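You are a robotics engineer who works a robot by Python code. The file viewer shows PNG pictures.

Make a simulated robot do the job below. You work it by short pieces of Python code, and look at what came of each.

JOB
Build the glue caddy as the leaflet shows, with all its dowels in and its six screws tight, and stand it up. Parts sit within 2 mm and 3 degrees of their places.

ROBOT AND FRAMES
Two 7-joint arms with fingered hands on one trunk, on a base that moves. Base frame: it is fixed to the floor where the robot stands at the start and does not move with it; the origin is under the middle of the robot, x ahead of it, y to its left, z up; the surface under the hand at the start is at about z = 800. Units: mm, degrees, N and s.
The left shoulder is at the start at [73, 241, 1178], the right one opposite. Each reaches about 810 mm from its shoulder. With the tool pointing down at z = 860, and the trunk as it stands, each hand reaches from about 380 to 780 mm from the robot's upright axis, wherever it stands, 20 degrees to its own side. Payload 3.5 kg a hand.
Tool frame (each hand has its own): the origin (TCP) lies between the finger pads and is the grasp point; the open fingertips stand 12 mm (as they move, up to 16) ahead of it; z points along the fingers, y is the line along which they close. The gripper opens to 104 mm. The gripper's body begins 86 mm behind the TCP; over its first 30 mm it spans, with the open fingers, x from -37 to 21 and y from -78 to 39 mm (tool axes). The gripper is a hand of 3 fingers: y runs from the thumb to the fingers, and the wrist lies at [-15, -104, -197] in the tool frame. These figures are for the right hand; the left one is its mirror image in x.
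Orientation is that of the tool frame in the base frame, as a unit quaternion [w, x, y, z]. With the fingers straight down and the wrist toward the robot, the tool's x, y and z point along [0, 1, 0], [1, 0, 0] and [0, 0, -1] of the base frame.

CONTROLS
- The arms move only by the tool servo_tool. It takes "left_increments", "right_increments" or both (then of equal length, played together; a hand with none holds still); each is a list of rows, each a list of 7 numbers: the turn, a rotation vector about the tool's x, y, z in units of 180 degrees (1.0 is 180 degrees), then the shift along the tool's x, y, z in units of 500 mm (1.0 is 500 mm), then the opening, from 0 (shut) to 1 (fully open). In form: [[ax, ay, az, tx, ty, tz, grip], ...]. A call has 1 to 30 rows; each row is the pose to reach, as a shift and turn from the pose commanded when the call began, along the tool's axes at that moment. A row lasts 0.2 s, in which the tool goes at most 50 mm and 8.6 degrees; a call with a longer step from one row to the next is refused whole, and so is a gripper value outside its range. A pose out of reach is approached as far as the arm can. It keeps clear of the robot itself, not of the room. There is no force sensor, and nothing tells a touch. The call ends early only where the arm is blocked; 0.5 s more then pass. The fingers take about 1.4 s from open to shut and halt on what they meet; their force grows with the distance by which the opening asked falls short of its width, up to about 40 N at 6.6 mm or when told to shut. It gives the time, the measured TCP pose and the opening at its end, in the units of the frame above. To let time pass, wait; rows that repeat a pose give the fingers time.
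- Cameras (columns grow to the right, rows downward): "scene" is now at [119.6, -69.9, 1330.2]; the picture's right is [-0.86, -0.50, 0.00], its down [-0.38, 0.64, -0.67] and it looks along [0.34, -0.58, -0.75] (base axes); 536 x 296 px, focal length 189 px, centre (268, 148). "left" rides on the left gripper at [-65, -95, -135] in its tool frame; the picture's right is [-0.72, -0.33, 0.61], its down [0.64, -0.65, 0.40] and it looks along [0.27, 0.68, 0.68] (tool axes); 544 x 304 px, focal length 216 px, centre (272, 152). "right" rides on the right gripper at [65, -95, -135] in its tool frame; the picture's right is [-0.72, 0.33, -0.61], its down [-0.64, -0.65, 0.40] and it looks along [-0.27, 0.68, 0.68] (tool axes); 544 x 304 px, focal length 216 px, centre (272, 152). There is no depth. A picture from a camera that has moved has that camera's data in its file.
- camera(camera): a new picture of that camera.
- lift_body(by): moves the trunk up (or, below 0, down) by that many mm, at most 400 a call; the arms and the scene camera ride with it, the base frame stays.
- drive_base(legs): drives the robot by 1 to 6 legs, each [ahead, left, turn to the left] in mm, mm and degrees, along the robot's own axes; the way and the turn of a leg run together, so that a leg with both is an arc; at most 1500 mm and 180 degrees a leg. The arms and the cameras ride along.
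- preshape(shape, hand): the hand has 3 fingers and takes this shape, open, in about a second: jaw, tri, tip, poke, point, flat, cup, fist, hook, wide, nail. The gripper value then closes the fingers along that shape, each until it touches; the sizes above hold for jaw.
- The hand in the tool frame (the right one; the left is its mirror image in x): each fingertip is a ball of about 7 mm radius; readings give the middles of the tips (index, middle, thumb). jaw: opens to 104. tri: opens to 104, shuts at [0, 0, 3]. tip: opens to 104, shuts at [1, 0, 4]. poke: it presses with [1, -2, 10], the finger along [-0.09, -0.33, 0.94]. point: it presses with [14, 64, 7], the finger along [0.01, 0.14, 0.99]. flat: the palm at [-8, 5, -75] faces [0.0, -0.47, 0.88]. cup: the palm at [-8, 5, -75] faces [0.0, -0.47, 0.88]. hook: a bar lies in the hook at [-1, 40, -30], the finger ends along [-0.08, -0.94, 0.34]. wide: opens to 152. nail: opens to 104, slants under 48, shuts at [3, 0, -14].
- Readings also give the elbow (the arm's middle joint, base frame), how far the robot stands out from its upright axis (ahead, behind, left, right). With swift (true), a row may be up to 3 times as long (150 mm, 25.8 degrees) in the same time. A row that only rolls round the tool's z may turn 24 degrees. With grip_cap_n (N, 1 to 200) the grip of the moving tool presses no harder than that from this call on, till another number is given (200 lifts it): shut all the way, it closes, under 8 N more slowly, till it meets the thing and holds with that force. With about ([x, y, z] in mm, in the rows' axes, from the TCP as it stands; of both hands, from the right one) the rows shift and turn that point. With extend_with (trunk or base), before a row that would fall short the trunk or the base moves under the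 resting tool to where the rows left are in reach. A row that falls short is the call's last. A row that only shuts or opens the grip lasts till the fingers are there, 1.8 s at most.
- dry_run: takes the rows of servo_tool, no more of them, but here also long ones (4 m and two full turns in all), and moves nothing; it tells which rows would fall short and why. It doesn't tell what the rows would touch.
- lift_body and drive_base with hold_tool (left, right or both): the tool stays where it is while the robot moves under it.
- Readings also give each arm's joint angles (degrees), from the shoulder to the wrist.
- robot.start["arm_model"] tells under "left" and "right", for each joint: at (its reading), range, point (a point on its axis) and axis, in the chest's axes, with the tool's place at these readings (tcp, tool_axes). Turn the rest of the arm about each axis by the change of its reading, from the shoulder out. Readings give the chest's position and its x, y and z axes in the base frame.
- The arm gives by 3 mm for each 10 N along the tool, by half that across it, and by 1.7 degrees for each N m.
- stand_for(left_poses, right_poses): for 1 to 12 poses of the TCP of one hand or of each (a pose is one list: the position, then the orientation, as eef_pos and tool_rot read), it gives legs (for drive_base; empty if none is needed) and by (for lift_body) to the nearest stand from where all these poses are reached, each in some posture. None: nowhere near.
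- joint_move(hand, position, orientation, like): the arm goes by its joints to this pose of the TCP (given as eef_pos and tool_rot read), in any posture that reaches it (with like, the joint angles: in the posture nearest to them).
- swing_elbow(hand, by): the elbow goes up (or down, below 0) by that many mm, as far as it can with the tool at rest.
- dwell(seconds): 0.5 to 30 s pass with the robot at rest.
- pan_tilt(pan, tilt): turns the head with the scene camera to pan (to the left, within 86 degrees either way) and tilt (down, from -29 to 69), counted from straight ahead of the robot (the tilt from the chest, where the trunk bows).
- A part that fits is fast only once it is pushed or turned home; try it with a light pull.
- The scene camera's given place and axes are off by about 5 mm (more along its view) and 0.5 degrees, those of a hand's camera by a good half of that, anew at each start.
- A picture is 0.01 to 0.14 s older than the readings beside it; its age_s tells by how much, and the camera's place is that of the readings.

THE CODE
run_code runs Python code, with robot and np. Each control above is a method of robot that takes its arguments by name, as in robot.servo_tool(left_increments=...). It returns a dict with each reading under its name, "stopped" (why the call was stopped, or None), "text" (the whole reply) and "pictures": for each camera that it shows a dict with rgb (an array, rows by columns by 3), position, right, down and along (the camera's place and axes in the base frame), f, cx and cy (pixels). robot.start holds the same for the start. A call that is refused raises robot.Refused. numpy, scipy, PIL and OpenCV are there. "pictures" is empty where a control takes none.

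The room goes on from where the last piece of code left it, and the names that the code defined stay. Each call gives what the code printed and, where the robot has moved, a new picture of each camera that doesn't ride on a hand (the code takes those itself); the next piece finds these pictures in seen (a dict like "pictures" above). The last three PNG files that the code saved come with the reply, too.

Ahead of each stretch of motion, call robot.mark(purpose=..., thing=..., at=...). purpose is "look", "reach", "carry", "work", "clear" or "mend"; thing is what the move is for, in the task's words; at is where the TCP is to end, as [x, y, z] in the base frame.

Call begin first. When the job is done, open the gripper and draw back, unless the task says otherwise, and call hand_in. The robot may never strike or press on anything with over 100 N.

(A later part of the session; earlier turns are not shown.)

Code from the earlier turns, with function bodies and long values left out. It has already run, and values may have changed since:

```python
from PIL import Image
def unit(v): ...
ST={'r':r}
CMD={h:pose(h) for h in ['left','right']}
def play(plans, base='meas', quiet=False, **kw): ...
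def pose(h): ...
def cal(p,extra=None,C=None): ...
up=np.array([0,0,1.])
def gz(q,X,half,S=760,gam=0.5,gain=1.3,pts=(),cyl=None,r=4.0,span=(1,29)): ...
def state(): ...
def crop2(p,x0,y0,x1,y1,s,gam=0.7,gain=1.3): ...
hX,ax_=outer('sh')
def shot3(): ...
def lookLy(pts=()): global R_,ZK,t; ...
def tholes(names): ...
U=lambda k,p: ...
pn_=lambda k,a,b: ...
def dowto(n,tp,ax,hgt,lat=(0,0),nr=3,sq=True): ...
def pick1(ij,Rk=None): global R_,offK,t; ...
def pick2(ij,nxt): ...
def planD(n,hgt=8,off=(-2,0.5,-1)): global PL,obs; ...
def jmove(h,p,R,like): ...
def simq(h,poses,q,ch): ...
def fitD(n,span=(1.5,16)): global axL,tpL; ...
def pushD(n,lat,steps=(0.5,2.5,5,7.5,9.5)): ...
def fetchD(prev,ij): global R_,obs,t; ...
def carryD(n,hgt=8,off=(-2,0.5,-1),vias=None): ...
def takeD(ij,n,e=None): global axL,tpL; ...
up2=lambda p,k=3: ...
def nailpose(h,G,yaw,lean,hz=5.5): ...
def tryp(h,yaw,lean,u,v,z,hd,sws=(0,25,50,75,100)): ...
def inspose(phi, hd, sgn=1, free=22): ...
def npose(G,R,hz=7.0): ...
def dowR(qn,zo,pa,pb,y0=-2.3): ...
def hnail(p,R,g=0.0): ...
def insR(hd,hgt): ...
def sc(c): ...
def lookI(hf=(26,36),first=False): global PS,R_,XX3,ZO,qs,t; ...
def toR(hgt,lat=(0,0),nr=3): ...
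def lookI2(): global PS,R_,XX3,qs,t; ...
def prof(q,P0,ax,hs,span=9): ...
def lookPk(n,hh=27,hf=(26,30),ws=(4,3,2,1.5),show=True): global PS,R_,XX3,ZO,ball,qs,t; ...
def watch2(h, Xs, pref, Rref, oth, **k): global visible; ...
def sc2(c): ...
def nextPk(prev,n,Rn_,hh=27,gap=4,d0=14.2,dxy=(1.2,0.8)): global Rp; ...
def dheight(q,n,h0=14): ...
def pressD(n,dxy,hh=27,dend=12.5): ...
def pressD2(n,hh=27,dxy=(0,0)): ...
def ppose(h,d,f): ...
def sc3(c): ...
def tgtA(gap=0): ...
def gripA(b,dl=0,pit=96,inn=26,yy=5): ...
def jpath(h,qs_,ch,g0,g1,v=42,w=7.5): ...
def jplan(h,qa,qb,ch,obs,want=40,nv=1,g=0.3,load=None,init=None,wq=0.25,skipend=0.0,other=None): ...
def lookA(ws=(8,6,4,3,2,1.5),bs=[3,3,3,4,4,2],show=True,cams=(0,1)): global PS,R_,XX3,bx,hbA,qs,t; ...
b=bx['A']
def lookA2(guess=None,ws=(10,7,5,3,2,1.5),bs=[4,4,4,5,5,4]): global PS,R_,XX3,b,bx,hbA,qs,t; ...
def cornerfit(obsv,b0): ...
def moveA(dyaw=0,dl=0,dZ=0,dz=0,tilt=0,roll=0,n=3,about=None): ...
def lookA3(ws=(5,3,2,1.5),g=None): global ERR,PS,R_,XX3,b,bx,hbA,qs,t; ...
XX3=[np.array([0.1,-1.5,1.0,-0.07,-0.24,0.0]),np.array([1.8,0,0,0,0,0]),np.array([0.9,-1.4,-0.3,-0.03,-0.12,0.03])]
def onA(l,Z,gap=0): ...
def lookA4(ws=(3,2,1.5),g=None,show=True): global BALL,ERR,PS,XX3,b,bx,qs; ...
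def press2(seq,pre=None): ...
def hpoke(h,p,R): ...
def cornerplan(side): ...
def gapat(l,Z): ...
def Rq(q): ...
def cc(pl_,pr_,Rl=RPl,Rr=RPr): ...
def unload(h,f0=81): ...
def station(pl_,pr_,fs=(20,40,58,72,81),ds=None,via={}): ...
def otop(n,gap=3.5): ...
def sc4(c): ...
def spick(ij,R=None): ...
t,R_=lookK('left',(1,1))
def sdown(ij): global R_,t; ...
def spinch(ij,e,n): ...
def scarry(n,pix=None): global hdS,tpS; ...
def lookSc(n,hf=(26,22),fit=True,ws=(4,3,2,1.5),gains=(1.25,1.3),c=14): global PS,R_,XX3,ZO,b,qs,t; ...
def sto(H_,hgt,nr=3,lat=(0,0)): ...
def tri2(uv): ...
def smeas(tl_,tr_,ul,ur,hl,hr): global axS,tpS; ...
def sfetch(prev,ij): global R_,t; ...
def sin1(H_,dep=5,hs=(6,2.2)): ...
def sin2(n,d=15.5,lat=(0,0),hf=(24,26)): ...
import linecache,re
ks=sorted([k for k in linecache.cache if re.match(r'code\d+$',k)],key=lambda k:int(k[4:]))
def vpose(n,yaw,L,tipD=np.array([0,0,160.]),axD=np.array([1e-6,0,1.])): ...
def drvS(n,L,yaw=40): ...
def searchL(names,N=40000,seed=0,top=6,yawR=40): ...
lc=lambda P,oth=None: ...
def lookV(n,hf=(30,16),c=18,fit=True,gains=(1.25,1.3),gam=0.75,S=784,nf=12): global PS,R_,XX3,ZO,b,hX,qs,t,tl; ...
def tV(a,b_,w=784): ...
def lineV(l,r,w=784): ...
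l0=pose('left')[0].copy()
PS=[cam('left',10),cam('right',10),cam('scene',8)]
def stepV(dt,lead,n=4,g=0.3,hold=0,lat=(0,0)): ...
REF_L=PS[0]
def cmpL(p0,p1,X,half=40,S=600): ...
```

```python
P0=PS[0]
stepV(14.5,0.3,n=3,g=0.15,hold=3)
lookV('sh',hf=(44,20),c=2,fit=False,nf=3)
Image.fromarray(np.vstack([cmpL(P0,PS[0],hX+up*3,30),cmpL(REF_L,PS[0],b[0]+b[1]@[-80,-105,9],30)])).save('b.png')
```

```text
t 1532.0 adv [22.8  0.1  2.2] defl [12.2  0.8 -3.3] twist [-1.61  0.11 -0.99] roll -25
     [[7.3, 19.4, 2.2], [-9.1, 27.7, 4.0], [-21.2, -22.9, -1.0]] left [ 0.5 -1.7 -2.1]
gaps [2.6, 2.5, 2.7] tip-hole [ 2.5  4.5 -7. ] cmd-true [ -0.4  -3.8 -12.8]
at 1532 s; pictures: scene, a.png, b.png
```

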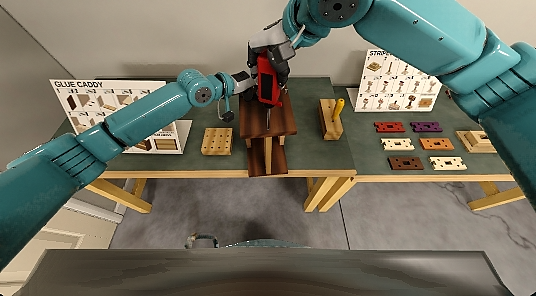

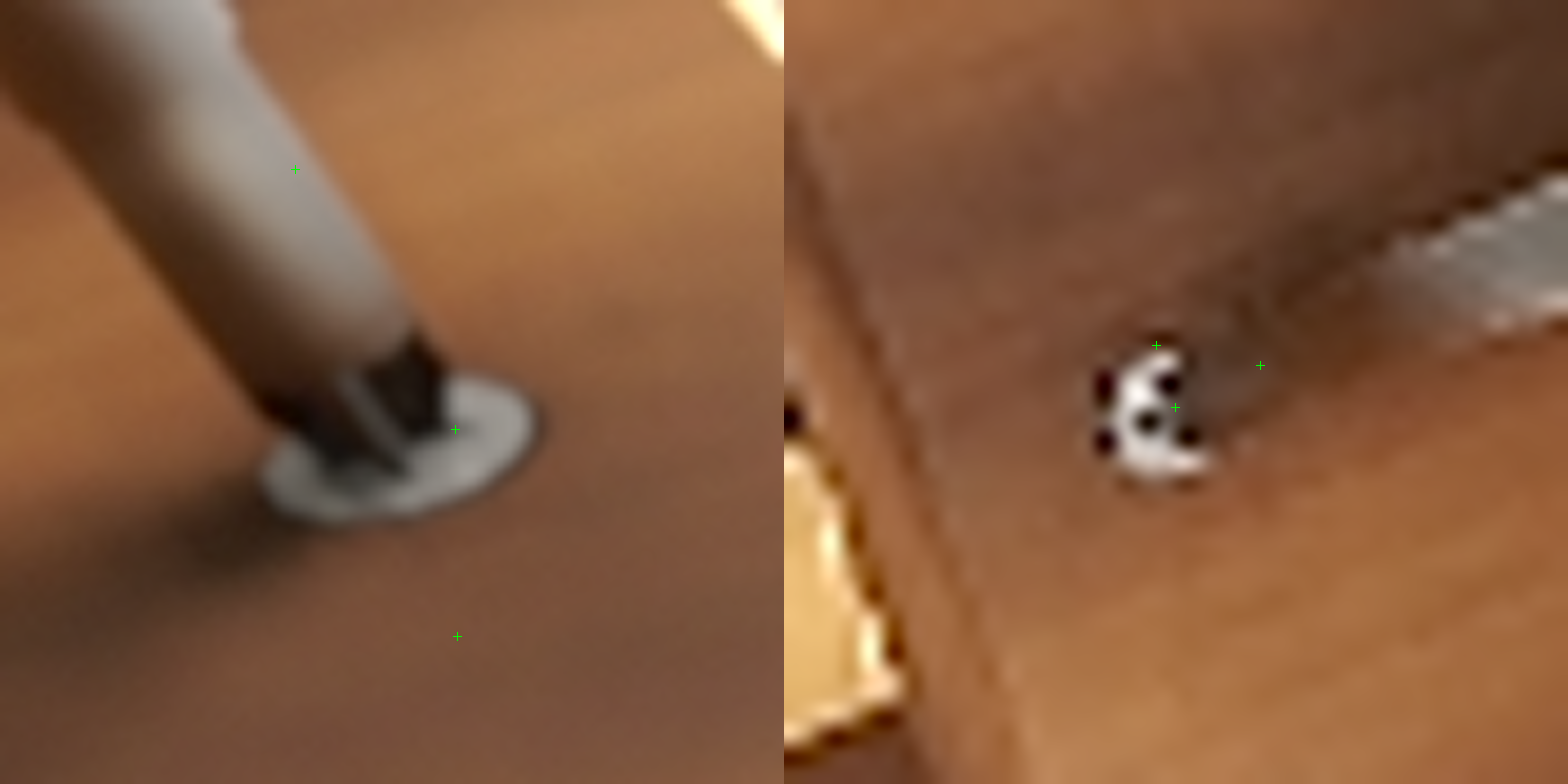

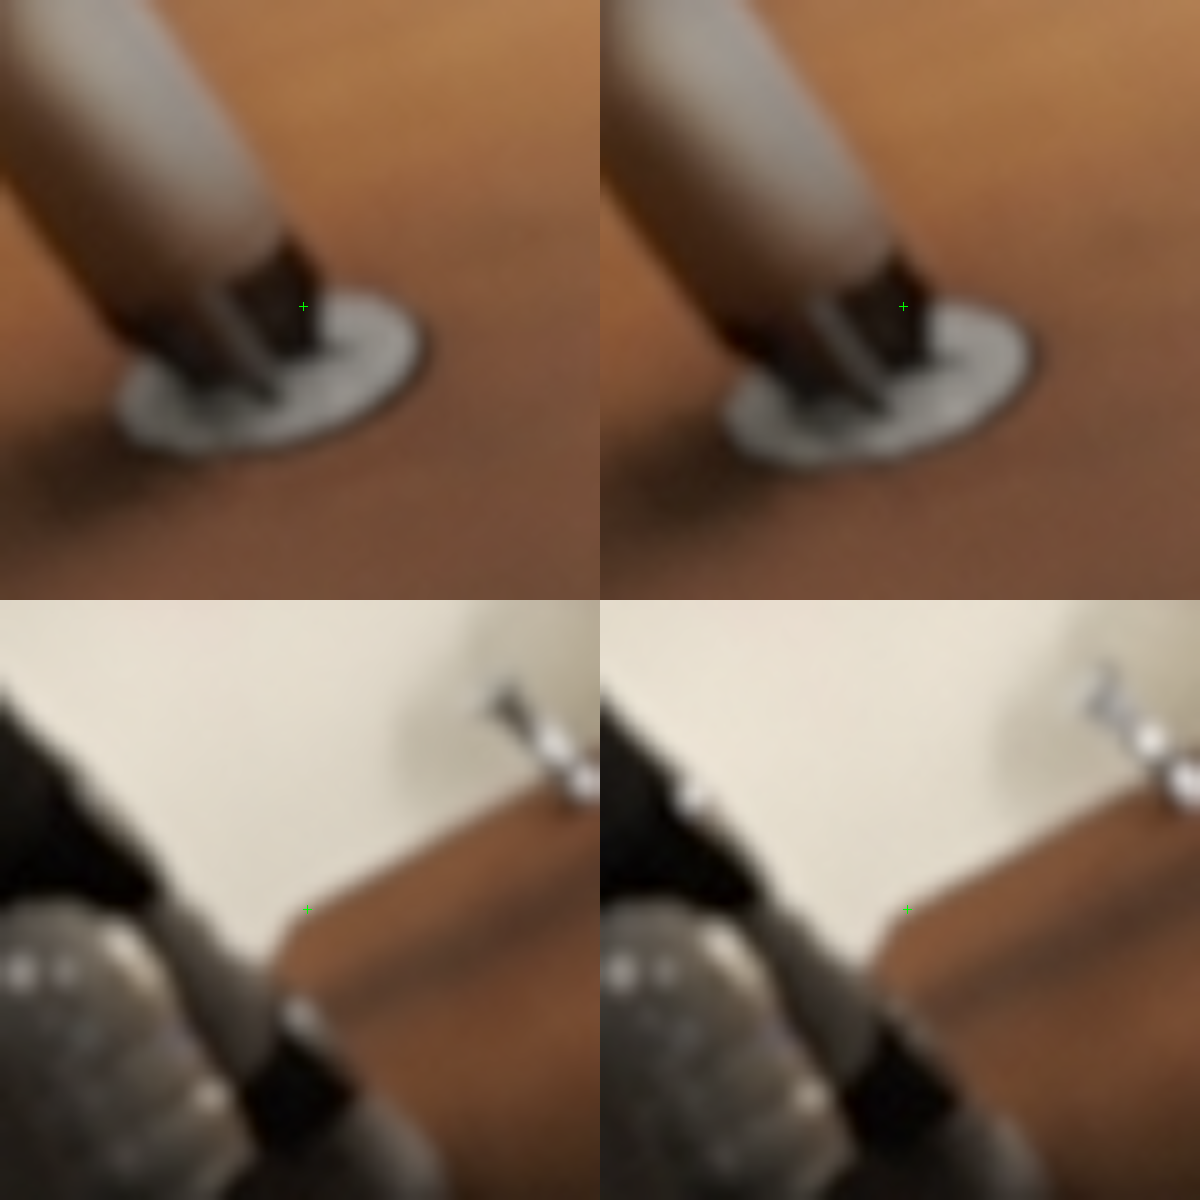

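```python
lookV('sh',hf=(70,34),c=28,fit=False,nf=8,gam=0.65,gains=(1.3,1.5))
f_=np.array(ST['r']['right_fingertips']); cb=(f_[:2].mean(0)+f_[2])/2; print(cb,t+R_@cb-hX)
Image.fromarray(np.hstack([crop2(PS[1],150,80,400,290,3,0.7,1.2),crop2(PS[2],230,20,314,130,630/110,0.7,1.1)[:630]])).save('b.png')
```

```text
gaps [2.6, 2.5, 2.7] tip-hole [ 2.5  4.5 -7. ] cmd-true [ -0.4  -3.8 -12.8]
[-11.05   0.32   1.05] [  9.01  -5.08 151.27]
at 1532 s; pictures: a.png, b.png
```

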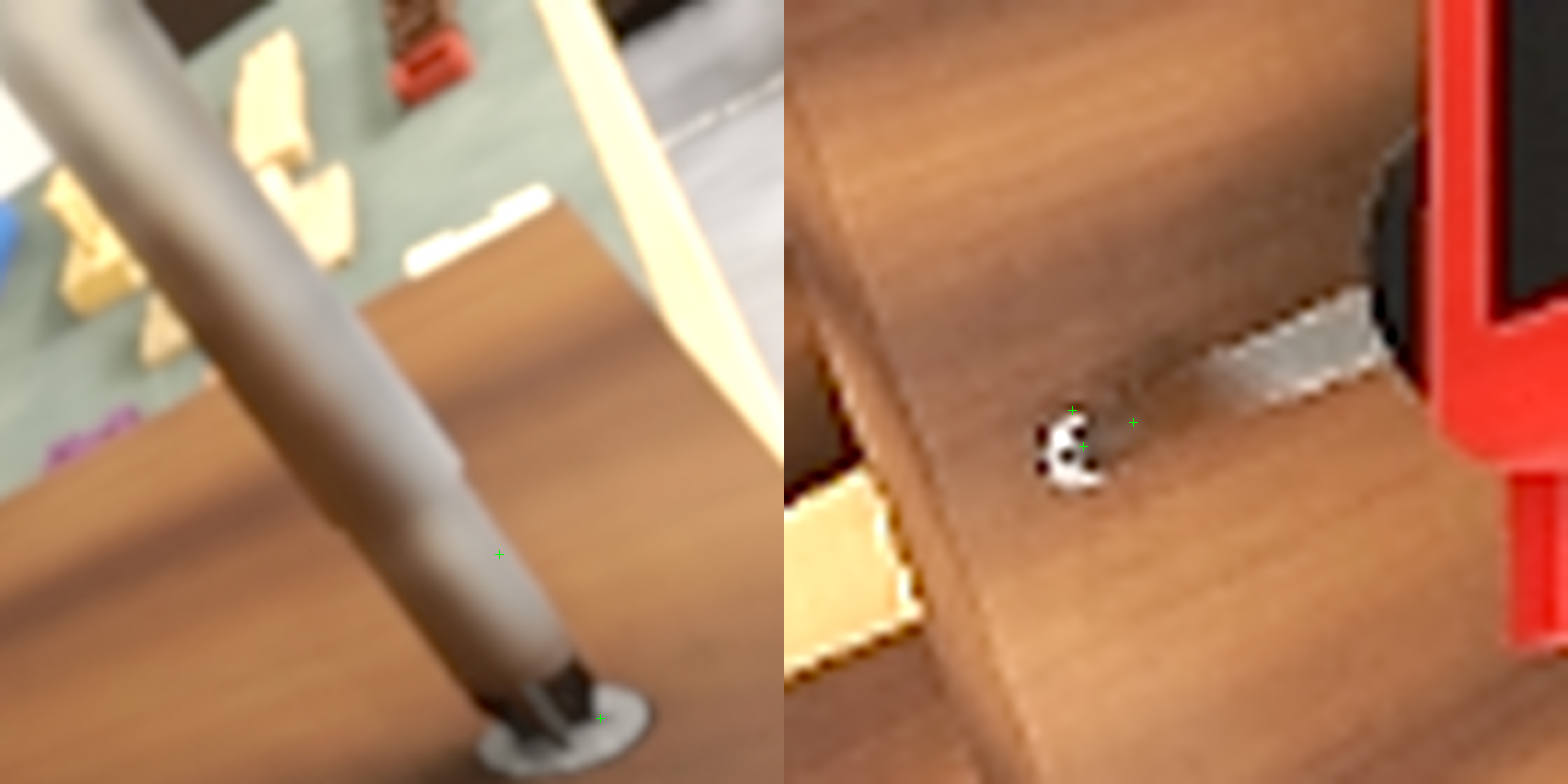

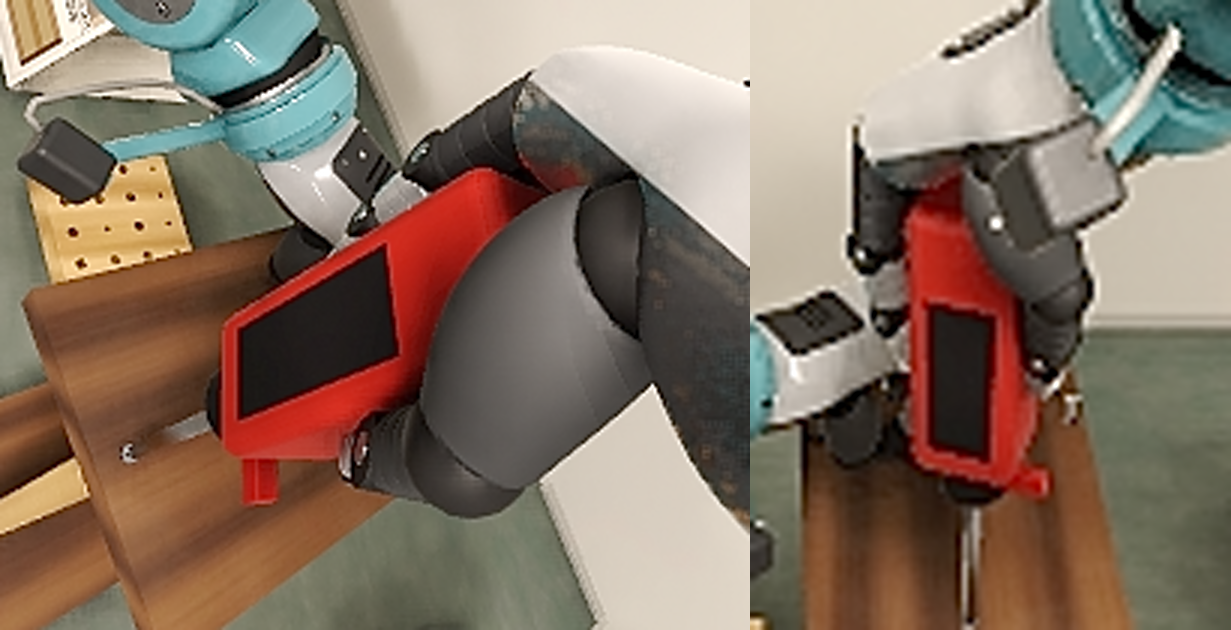

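```python
tp_,d_=lineV([(88,50),(565,729)],[(1370,322),(1078,451)]); print('body offset at 155',(-d_*155).round(1))
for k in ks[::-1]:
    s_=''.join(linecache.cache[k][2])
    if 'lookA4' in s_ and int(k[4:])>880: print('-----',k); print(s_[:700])
```

```text
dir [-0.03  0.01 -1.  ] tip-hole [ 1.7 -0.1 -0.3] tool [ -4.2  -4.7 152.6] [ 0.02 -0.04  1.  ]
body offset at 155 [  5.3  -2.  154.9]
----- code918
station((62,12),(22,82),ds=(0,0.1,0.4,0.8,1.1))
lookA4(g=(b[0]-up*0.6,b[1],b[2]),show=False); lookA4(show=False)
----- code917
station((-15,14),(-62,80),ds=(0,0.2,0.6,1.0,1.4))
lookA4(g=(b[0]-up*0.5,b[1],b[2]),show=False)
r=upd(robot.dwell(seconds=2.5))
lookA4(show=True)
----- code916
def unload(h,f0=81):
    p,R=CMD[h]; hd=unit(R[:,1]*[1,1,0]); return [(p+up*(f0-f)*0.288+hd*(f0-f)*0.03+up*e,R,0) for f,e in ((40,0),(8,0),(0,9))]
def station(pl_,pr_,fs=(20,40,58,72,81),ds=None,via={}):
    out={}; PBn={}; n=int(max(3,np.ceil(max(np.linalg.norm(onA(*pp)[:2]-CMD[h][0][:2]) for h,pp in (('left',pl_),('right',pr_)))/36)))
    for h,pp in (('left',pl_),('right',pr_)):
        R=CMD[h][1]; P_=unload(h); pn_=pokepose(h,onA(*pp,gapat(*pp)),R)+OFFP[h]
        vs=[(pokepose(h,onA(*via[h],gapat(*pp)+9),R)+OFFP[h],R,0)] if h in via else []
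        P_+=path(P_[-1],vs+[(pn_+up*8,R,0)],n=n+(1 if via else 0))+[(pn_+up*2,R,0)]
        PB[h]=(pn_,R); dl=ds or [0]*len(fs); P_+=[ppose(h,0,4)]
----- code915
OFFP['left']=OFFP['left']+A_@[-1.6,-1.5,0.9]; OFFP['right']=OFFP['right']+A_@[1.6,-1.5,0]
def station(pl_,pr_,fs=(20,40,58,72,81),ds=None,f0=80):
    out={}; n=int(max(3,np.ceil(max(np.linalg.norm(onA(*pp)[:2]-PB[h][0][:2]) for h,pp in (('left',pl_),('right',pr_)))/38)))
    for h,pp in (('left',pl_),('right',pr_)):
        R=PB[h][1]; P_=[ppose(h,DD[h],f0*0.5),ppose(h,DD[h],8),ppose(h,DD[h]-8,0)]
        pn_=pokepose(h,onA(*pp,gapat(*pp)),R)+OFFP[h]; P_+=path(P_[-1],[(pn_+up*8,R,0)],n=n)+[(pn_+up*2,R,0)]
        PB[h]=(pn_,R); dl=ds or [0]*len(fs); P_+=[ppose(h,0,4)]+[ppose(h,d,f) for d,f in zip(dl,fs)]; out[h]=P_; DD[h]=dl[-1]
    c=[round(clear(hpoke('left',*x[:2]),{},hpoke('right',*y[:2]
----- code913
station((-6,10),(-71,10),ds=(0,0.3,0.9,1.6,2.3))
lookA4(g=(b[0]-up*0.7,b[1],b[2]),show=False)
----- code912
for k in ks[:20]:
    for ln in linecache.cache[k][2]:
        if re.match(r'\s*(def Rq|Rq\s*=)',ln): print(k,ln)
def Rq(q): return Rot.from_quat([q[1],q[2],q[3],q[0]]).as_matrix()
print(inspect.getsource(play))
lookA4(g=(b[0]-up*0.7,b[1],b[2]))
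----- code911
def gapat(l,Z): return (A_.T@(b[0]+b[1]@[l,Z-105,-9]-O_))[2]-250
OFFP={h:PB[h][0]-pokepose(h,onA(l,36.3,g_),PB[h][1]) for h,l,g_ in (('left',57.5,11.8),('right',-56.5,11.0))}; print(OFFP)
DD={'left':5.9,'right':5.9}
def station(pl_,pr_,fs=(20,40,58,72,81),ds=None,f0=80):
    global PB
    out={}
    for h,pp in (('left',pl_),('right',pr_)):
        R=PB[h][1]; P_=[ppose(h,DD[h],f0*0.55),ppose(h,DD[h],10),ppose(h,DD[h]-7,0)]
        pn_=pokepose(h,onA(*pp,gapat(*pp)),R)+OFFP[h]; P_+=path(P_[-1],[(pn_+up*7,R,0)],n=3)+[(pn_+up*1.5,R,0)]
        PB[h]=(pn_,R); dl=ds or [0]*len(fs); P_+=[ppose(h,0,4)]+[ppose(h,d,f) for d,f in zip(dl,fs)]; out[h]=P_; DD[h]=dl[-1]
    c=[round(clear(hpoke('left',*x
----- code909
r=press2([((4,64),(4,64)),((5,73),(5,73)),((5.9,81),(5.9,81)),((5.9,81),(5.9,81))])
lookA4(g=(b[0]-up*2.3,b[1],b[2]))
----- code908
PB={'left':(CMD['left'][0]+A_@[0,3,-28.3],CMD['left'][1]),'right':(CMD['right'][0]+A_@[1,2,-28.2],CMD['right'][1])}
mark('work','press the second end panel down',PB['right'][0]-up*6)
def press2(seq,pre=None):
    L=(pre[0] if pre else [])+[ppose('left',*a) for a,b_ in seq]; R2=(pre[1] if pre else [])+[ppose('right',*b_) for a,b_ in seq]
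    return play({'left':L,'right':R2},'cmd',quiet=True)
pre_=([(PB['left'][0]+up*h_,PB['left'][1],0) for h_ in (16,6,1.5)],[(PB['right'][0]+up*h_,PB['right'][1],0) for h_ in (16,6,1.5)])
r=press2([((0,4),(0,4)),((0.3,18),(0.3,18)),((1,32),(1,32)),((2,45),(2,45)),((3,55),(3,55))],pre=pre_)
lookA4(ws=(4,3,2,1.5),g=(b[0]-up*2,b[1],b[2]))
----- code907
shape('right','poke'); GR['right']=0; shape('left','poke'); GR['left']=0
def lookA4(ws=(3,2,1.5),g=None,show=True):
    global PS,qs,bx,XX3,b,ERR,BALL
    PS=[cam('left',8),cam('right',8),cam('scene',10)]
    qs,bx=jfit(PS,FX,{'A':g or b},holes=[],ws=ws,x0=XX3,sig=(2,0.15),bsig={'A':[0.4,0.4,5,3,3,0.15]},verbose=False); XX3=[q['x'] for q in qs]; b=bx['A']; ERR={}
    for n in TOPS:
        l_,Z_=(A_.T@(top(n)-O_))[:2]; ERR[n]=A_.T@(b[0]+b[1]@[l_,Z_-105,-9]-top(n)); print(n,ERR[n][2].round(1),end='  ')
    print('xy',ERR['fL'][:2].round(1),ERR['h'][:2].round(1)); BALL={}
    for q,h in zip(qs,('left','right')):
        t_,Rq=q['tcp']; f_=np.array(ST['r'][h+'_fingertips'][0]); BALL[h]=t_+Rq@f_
at 1532 s; pictures: none, as the robot has not moved
```

```python
P0=PS[0]
def pushV(dr,dl,lat=(0,0),n=4,hold=2):
    p0,R0=CMD['right']; p1,R1=CMD['left']; fr=[min(1,(k+1)/n) for k in range(n+hold)]; hd=unit(R1[:,1]*[1,1,0])
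    play({'right':[(p0+np.array([lat[0],lat[1],-dr])*f,R0,0) for f in fr],'left':[(p1-(up+hd*0.1)*dl*f,R1,0) for f in fr]},'cmd',quiet=True)
    d=state(); print('    ',ST['r']['right_fingertips'],'left defl',(CMD['left'][0]-pose('left')[0]).round(1),'moved',(pose('left')[0]-l0).round(1),ST['r']['left_fingertips'][0]); return d
pushV(6.5,8,lat=(-4.5,1.5),n=5)
lookV('sh',hf=(70,34),c=28,fit=False,nf=4,gam=0.65,gains=(1.3,1.5))
Image.fromarray(cmpL(P0,PS[0],hX+up*3,30)).save('b.png')
```

```text
t 1533.8 adv [25.4 -4.1  3.9] defl [16.1  0.5 -3.4] twist [-2.19  0.1  -1.24] roll -29
     [[6.2, 18.1, 2.2], [-8.4, 27.8, 4.5], [-24.4, -22.4, -2.4]] left defl [-0.3 -0.5 -9. ] moved [ 0.   1.  -1.6] [-1.5, 3.8, 3.9]
gaps [2.6, 2.5, 2.7] tip-hole [  1.    8.6 -10.5] cmd-true [ -1.5  -5.2 -15.7]
at 1535 s; pictures: scene, a.png, b.png
```

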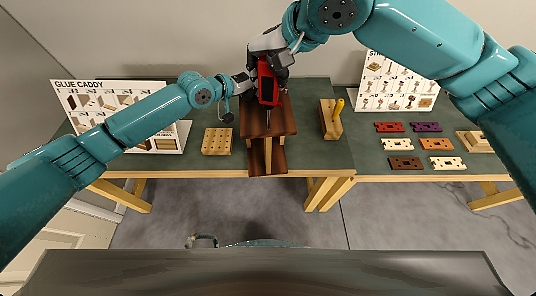

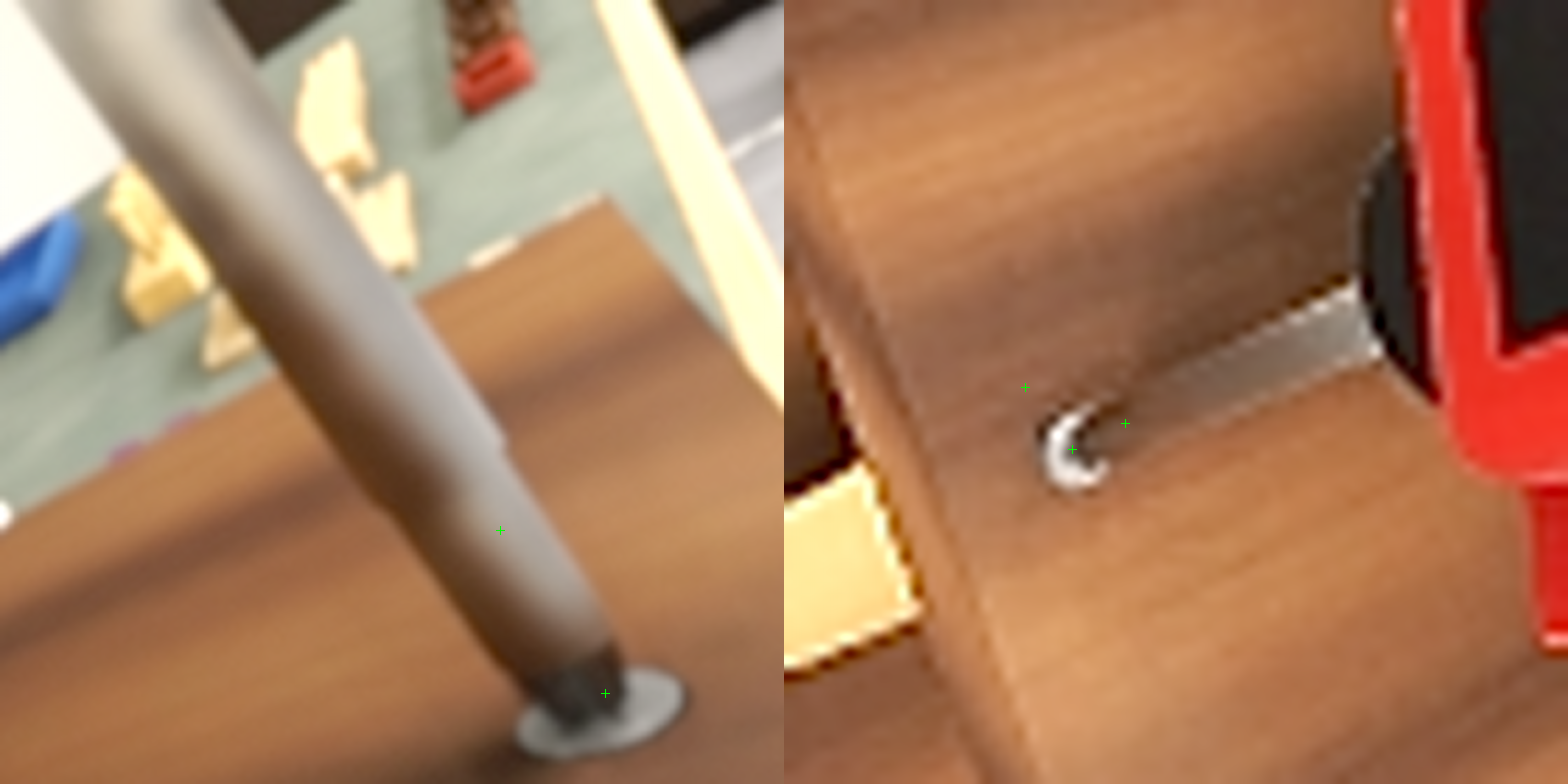

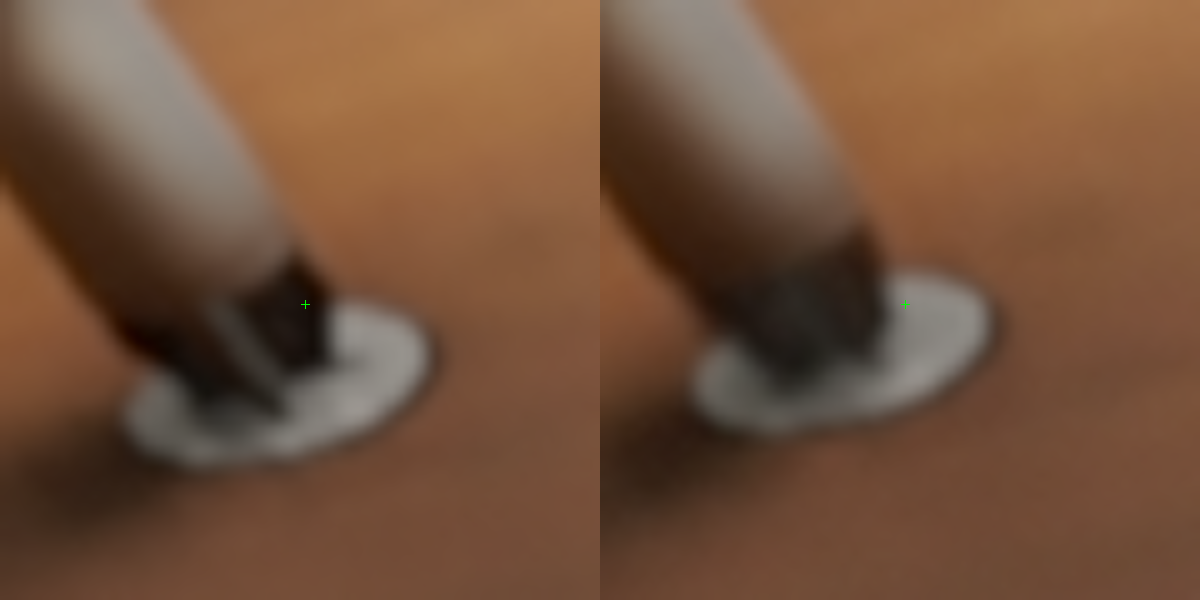

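```python
P1=PS[0]
pushV(1.8,0.5,n=3,hold=2)
lookV('sh',hf=(70,34),c=28,fit=False,nf=3,gam=0.65,gains=(1.3,1.5))
Image.fromarray(np.vstack([cmpL(P1,PS[0],hX+up*3,30),cmpL(P1,PS[0],b[0]+b[1]@[-70,100,9],40)])).save('b.png')
```

```text
t 1535.9 adv [28.8 -3.6  4.6] defl [14.5  0.1 -4.2] twist [-2.3   0.32 -1.4 ] roll -30
     [[5.7, 17.0, 1.7], [-8.4, 27.8, 4.5], [-24.5, -22.2, -3.2]] left defl [-0.4 -0.4 -9. ] moved [ 0.1  0.9 -2.1] [-1.6, 3.6, 4.9]
gaps [2.6, 2.5, 2.7] tip-hole [ -1.2   7.2 -12.2] cmd-true [  0.1  -3.6 -15.9]
at 1537 s; pictures: scene, a.png, b.png
```

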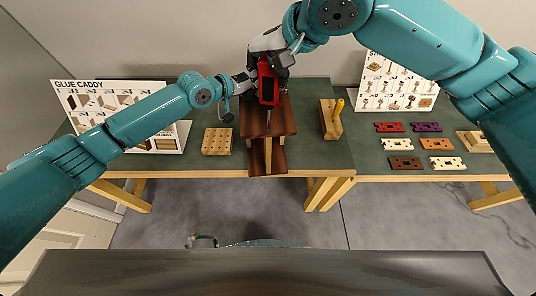

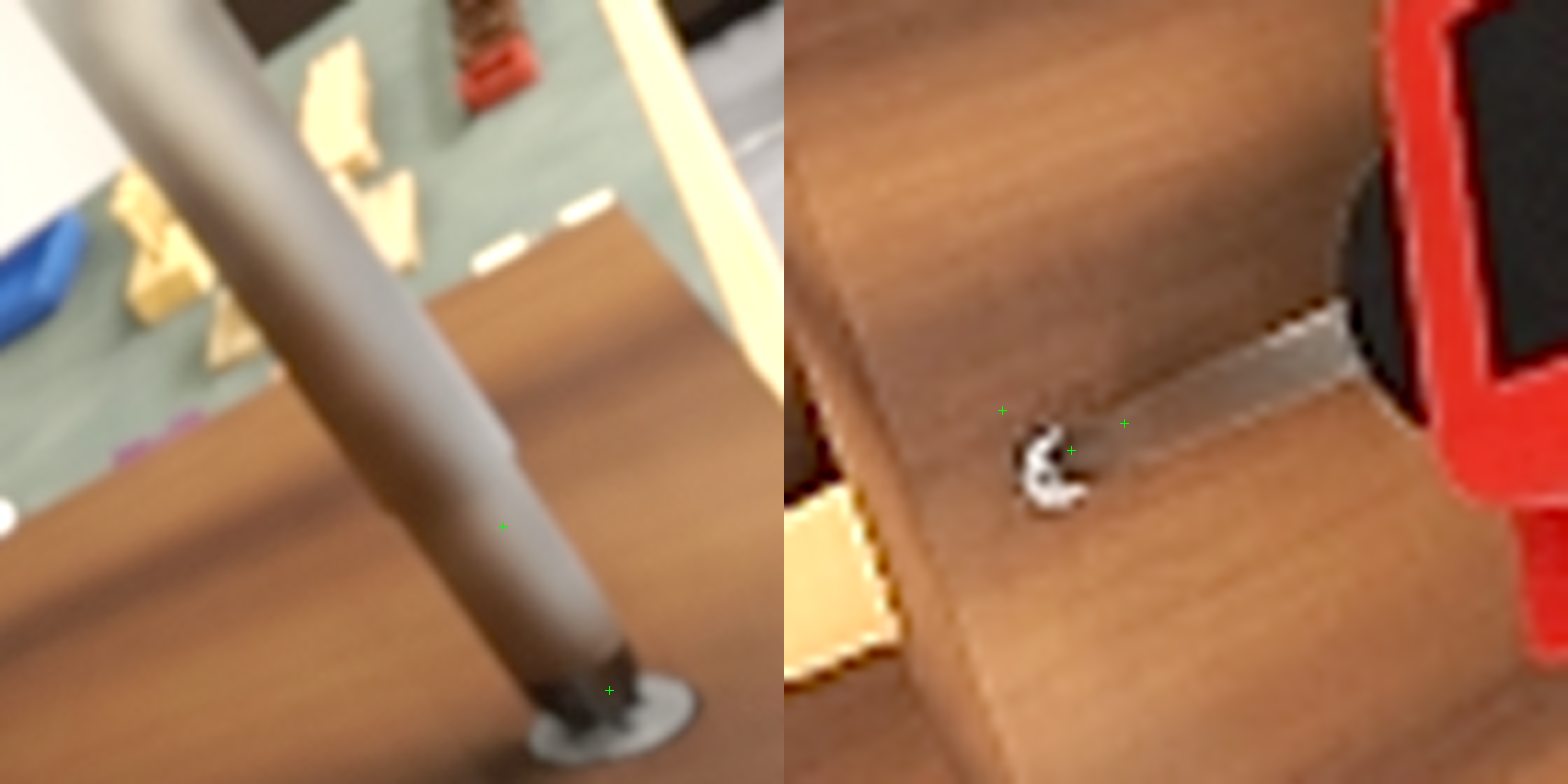

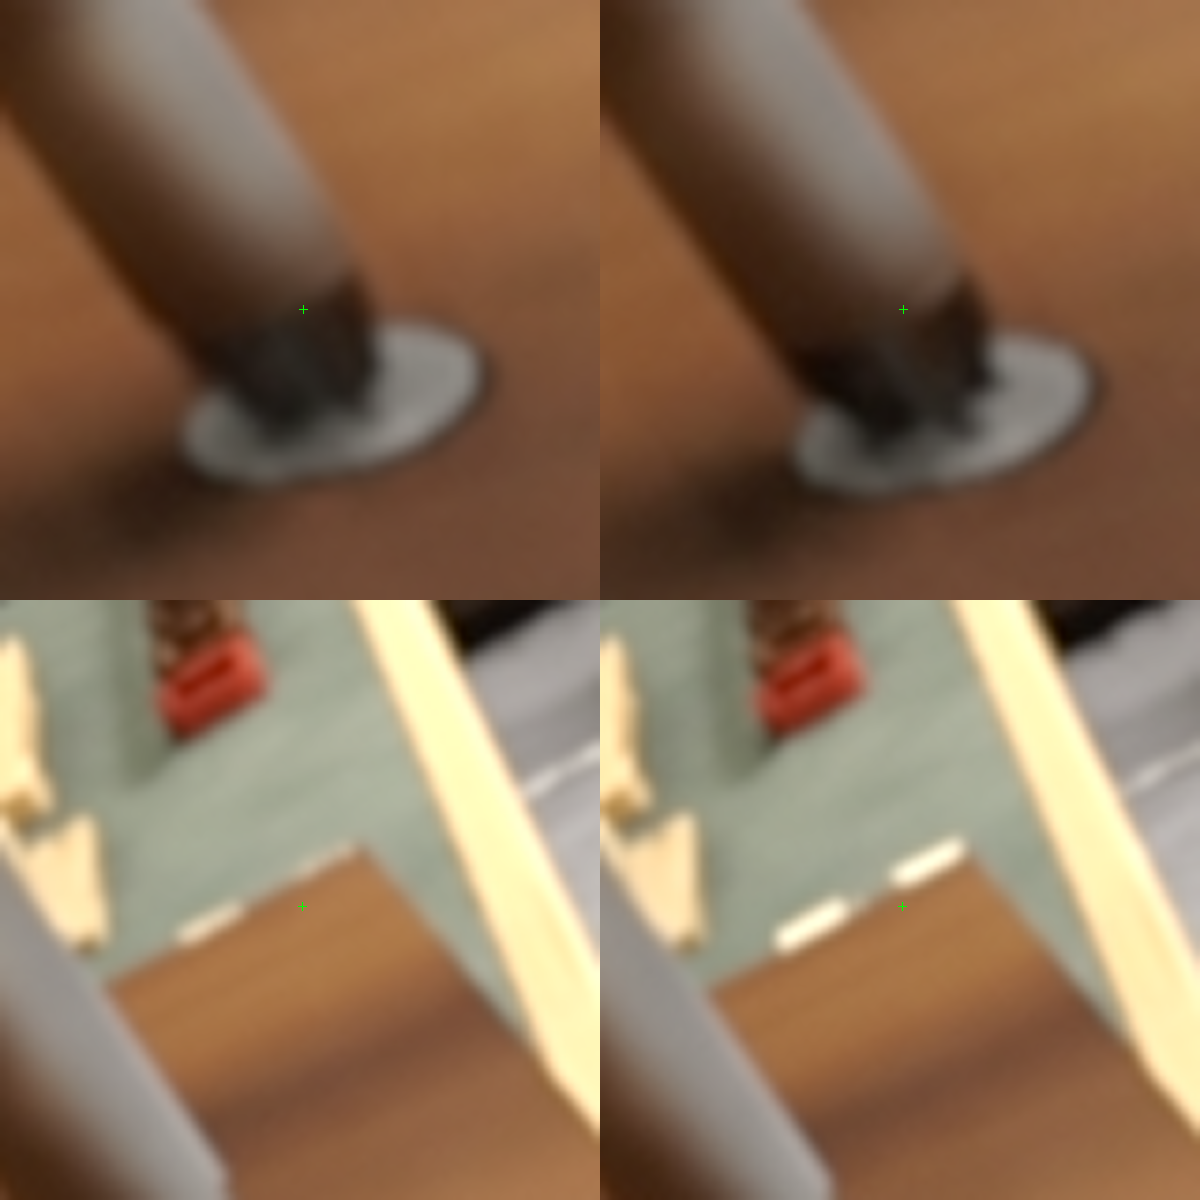

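```python
P2=PS[0]
pushV(3.4,0.5,n=4,hold=3)
lookV('sh',hf=(70,34),c=28,fit=False,nf=3,gam=0.65,gains=(1.3,1.5))
Image.fromarray(np.vstack([cmpL(P2,PS[0],hX+up*3,30),cmpL(P2,PS[0],b[0]+b[1]@[-70,100,9],40)])).save('b.png')
```

```text
t 1539.2 adv [30.7 -4.3  5. ] defl [16.   0.7 -4.5] twist [-2.3   0.32 -1.4 ] roll -33
     [[6.8, 15.5, 2.3], [-7.5, 28.6, 5.2], [-25.5, -21.3, -2.8]] left defl [ 0.7 -0.7 -8.6] moved [-1.   1.2 -3. ] [-1.6, 3.6, 4.9]
gaps [2.6, 2.5, 2.7] tip-hole [ -0.8   8.  -14.4] cmd-true [  0.2  -4.1 -17. ]
at 1540 s; pictures: scene, a.png, b.png
```

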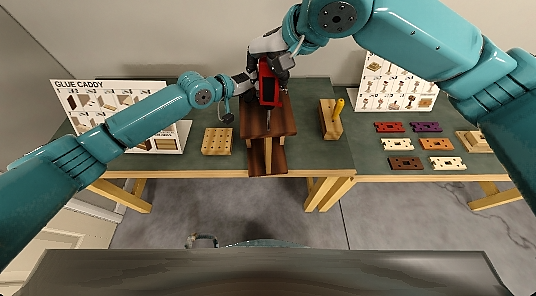

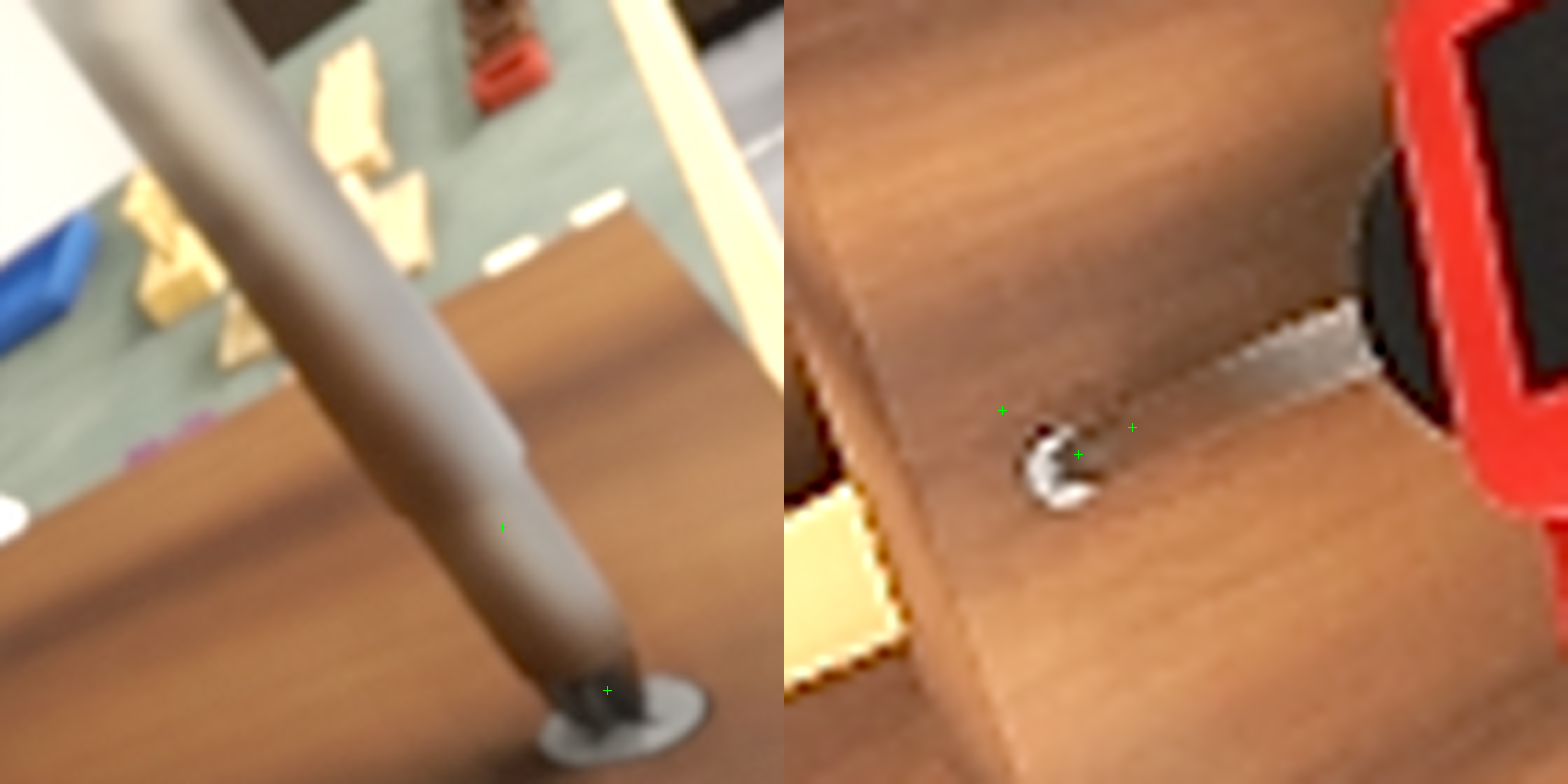

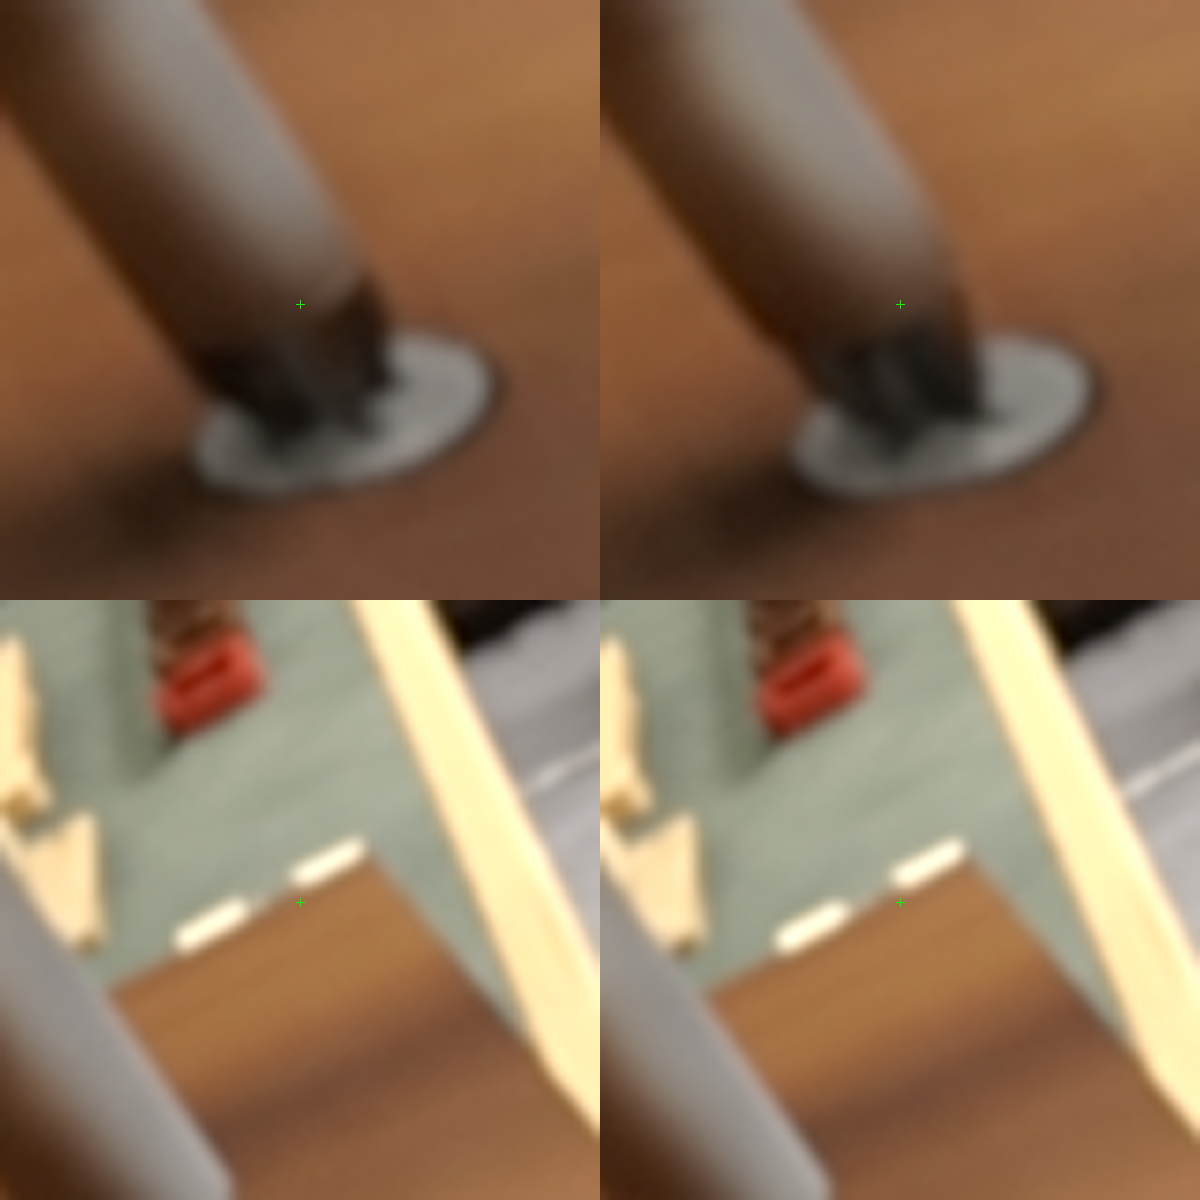

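```python
P2=PS[0]
pushV(2.2,2.0,n=4,hold=4)
lookV('sh',hf=(70,34),c=28,fit=False,nf=3,gam=0.65,gains=(1.3,1.5))
Image.fromarray(np.vstack([cmpL(P2,PS[0],hX+up*1,30),cmpL(P2,PS[0],b[0]+b[1]@[-70,100,9],40)])).save('b.png')
```

```text
t 1541.4 adv [30.6 -7.   5.4] defl [18.3  3.4 -5. ] twist [-2.39  0.39 -1.82] roll -38
     [[7.3, 15.2, 2.5], [-7.5, 28.6, 5.2], [-27.7, -20.0, -3.4]] left defl [  1.   -0.5 -10.3] moved [-1.4  1.2 -3.3] [-1.8, 3.2, 3.5]
gaps [2.6, 2.5, 2.7] tip-hole [ -1.1  10.5 -16.4] cmd-true [  0.4  -6.2 -17.2]
at 1541 s; pictures: scene, a.png, b.png
```

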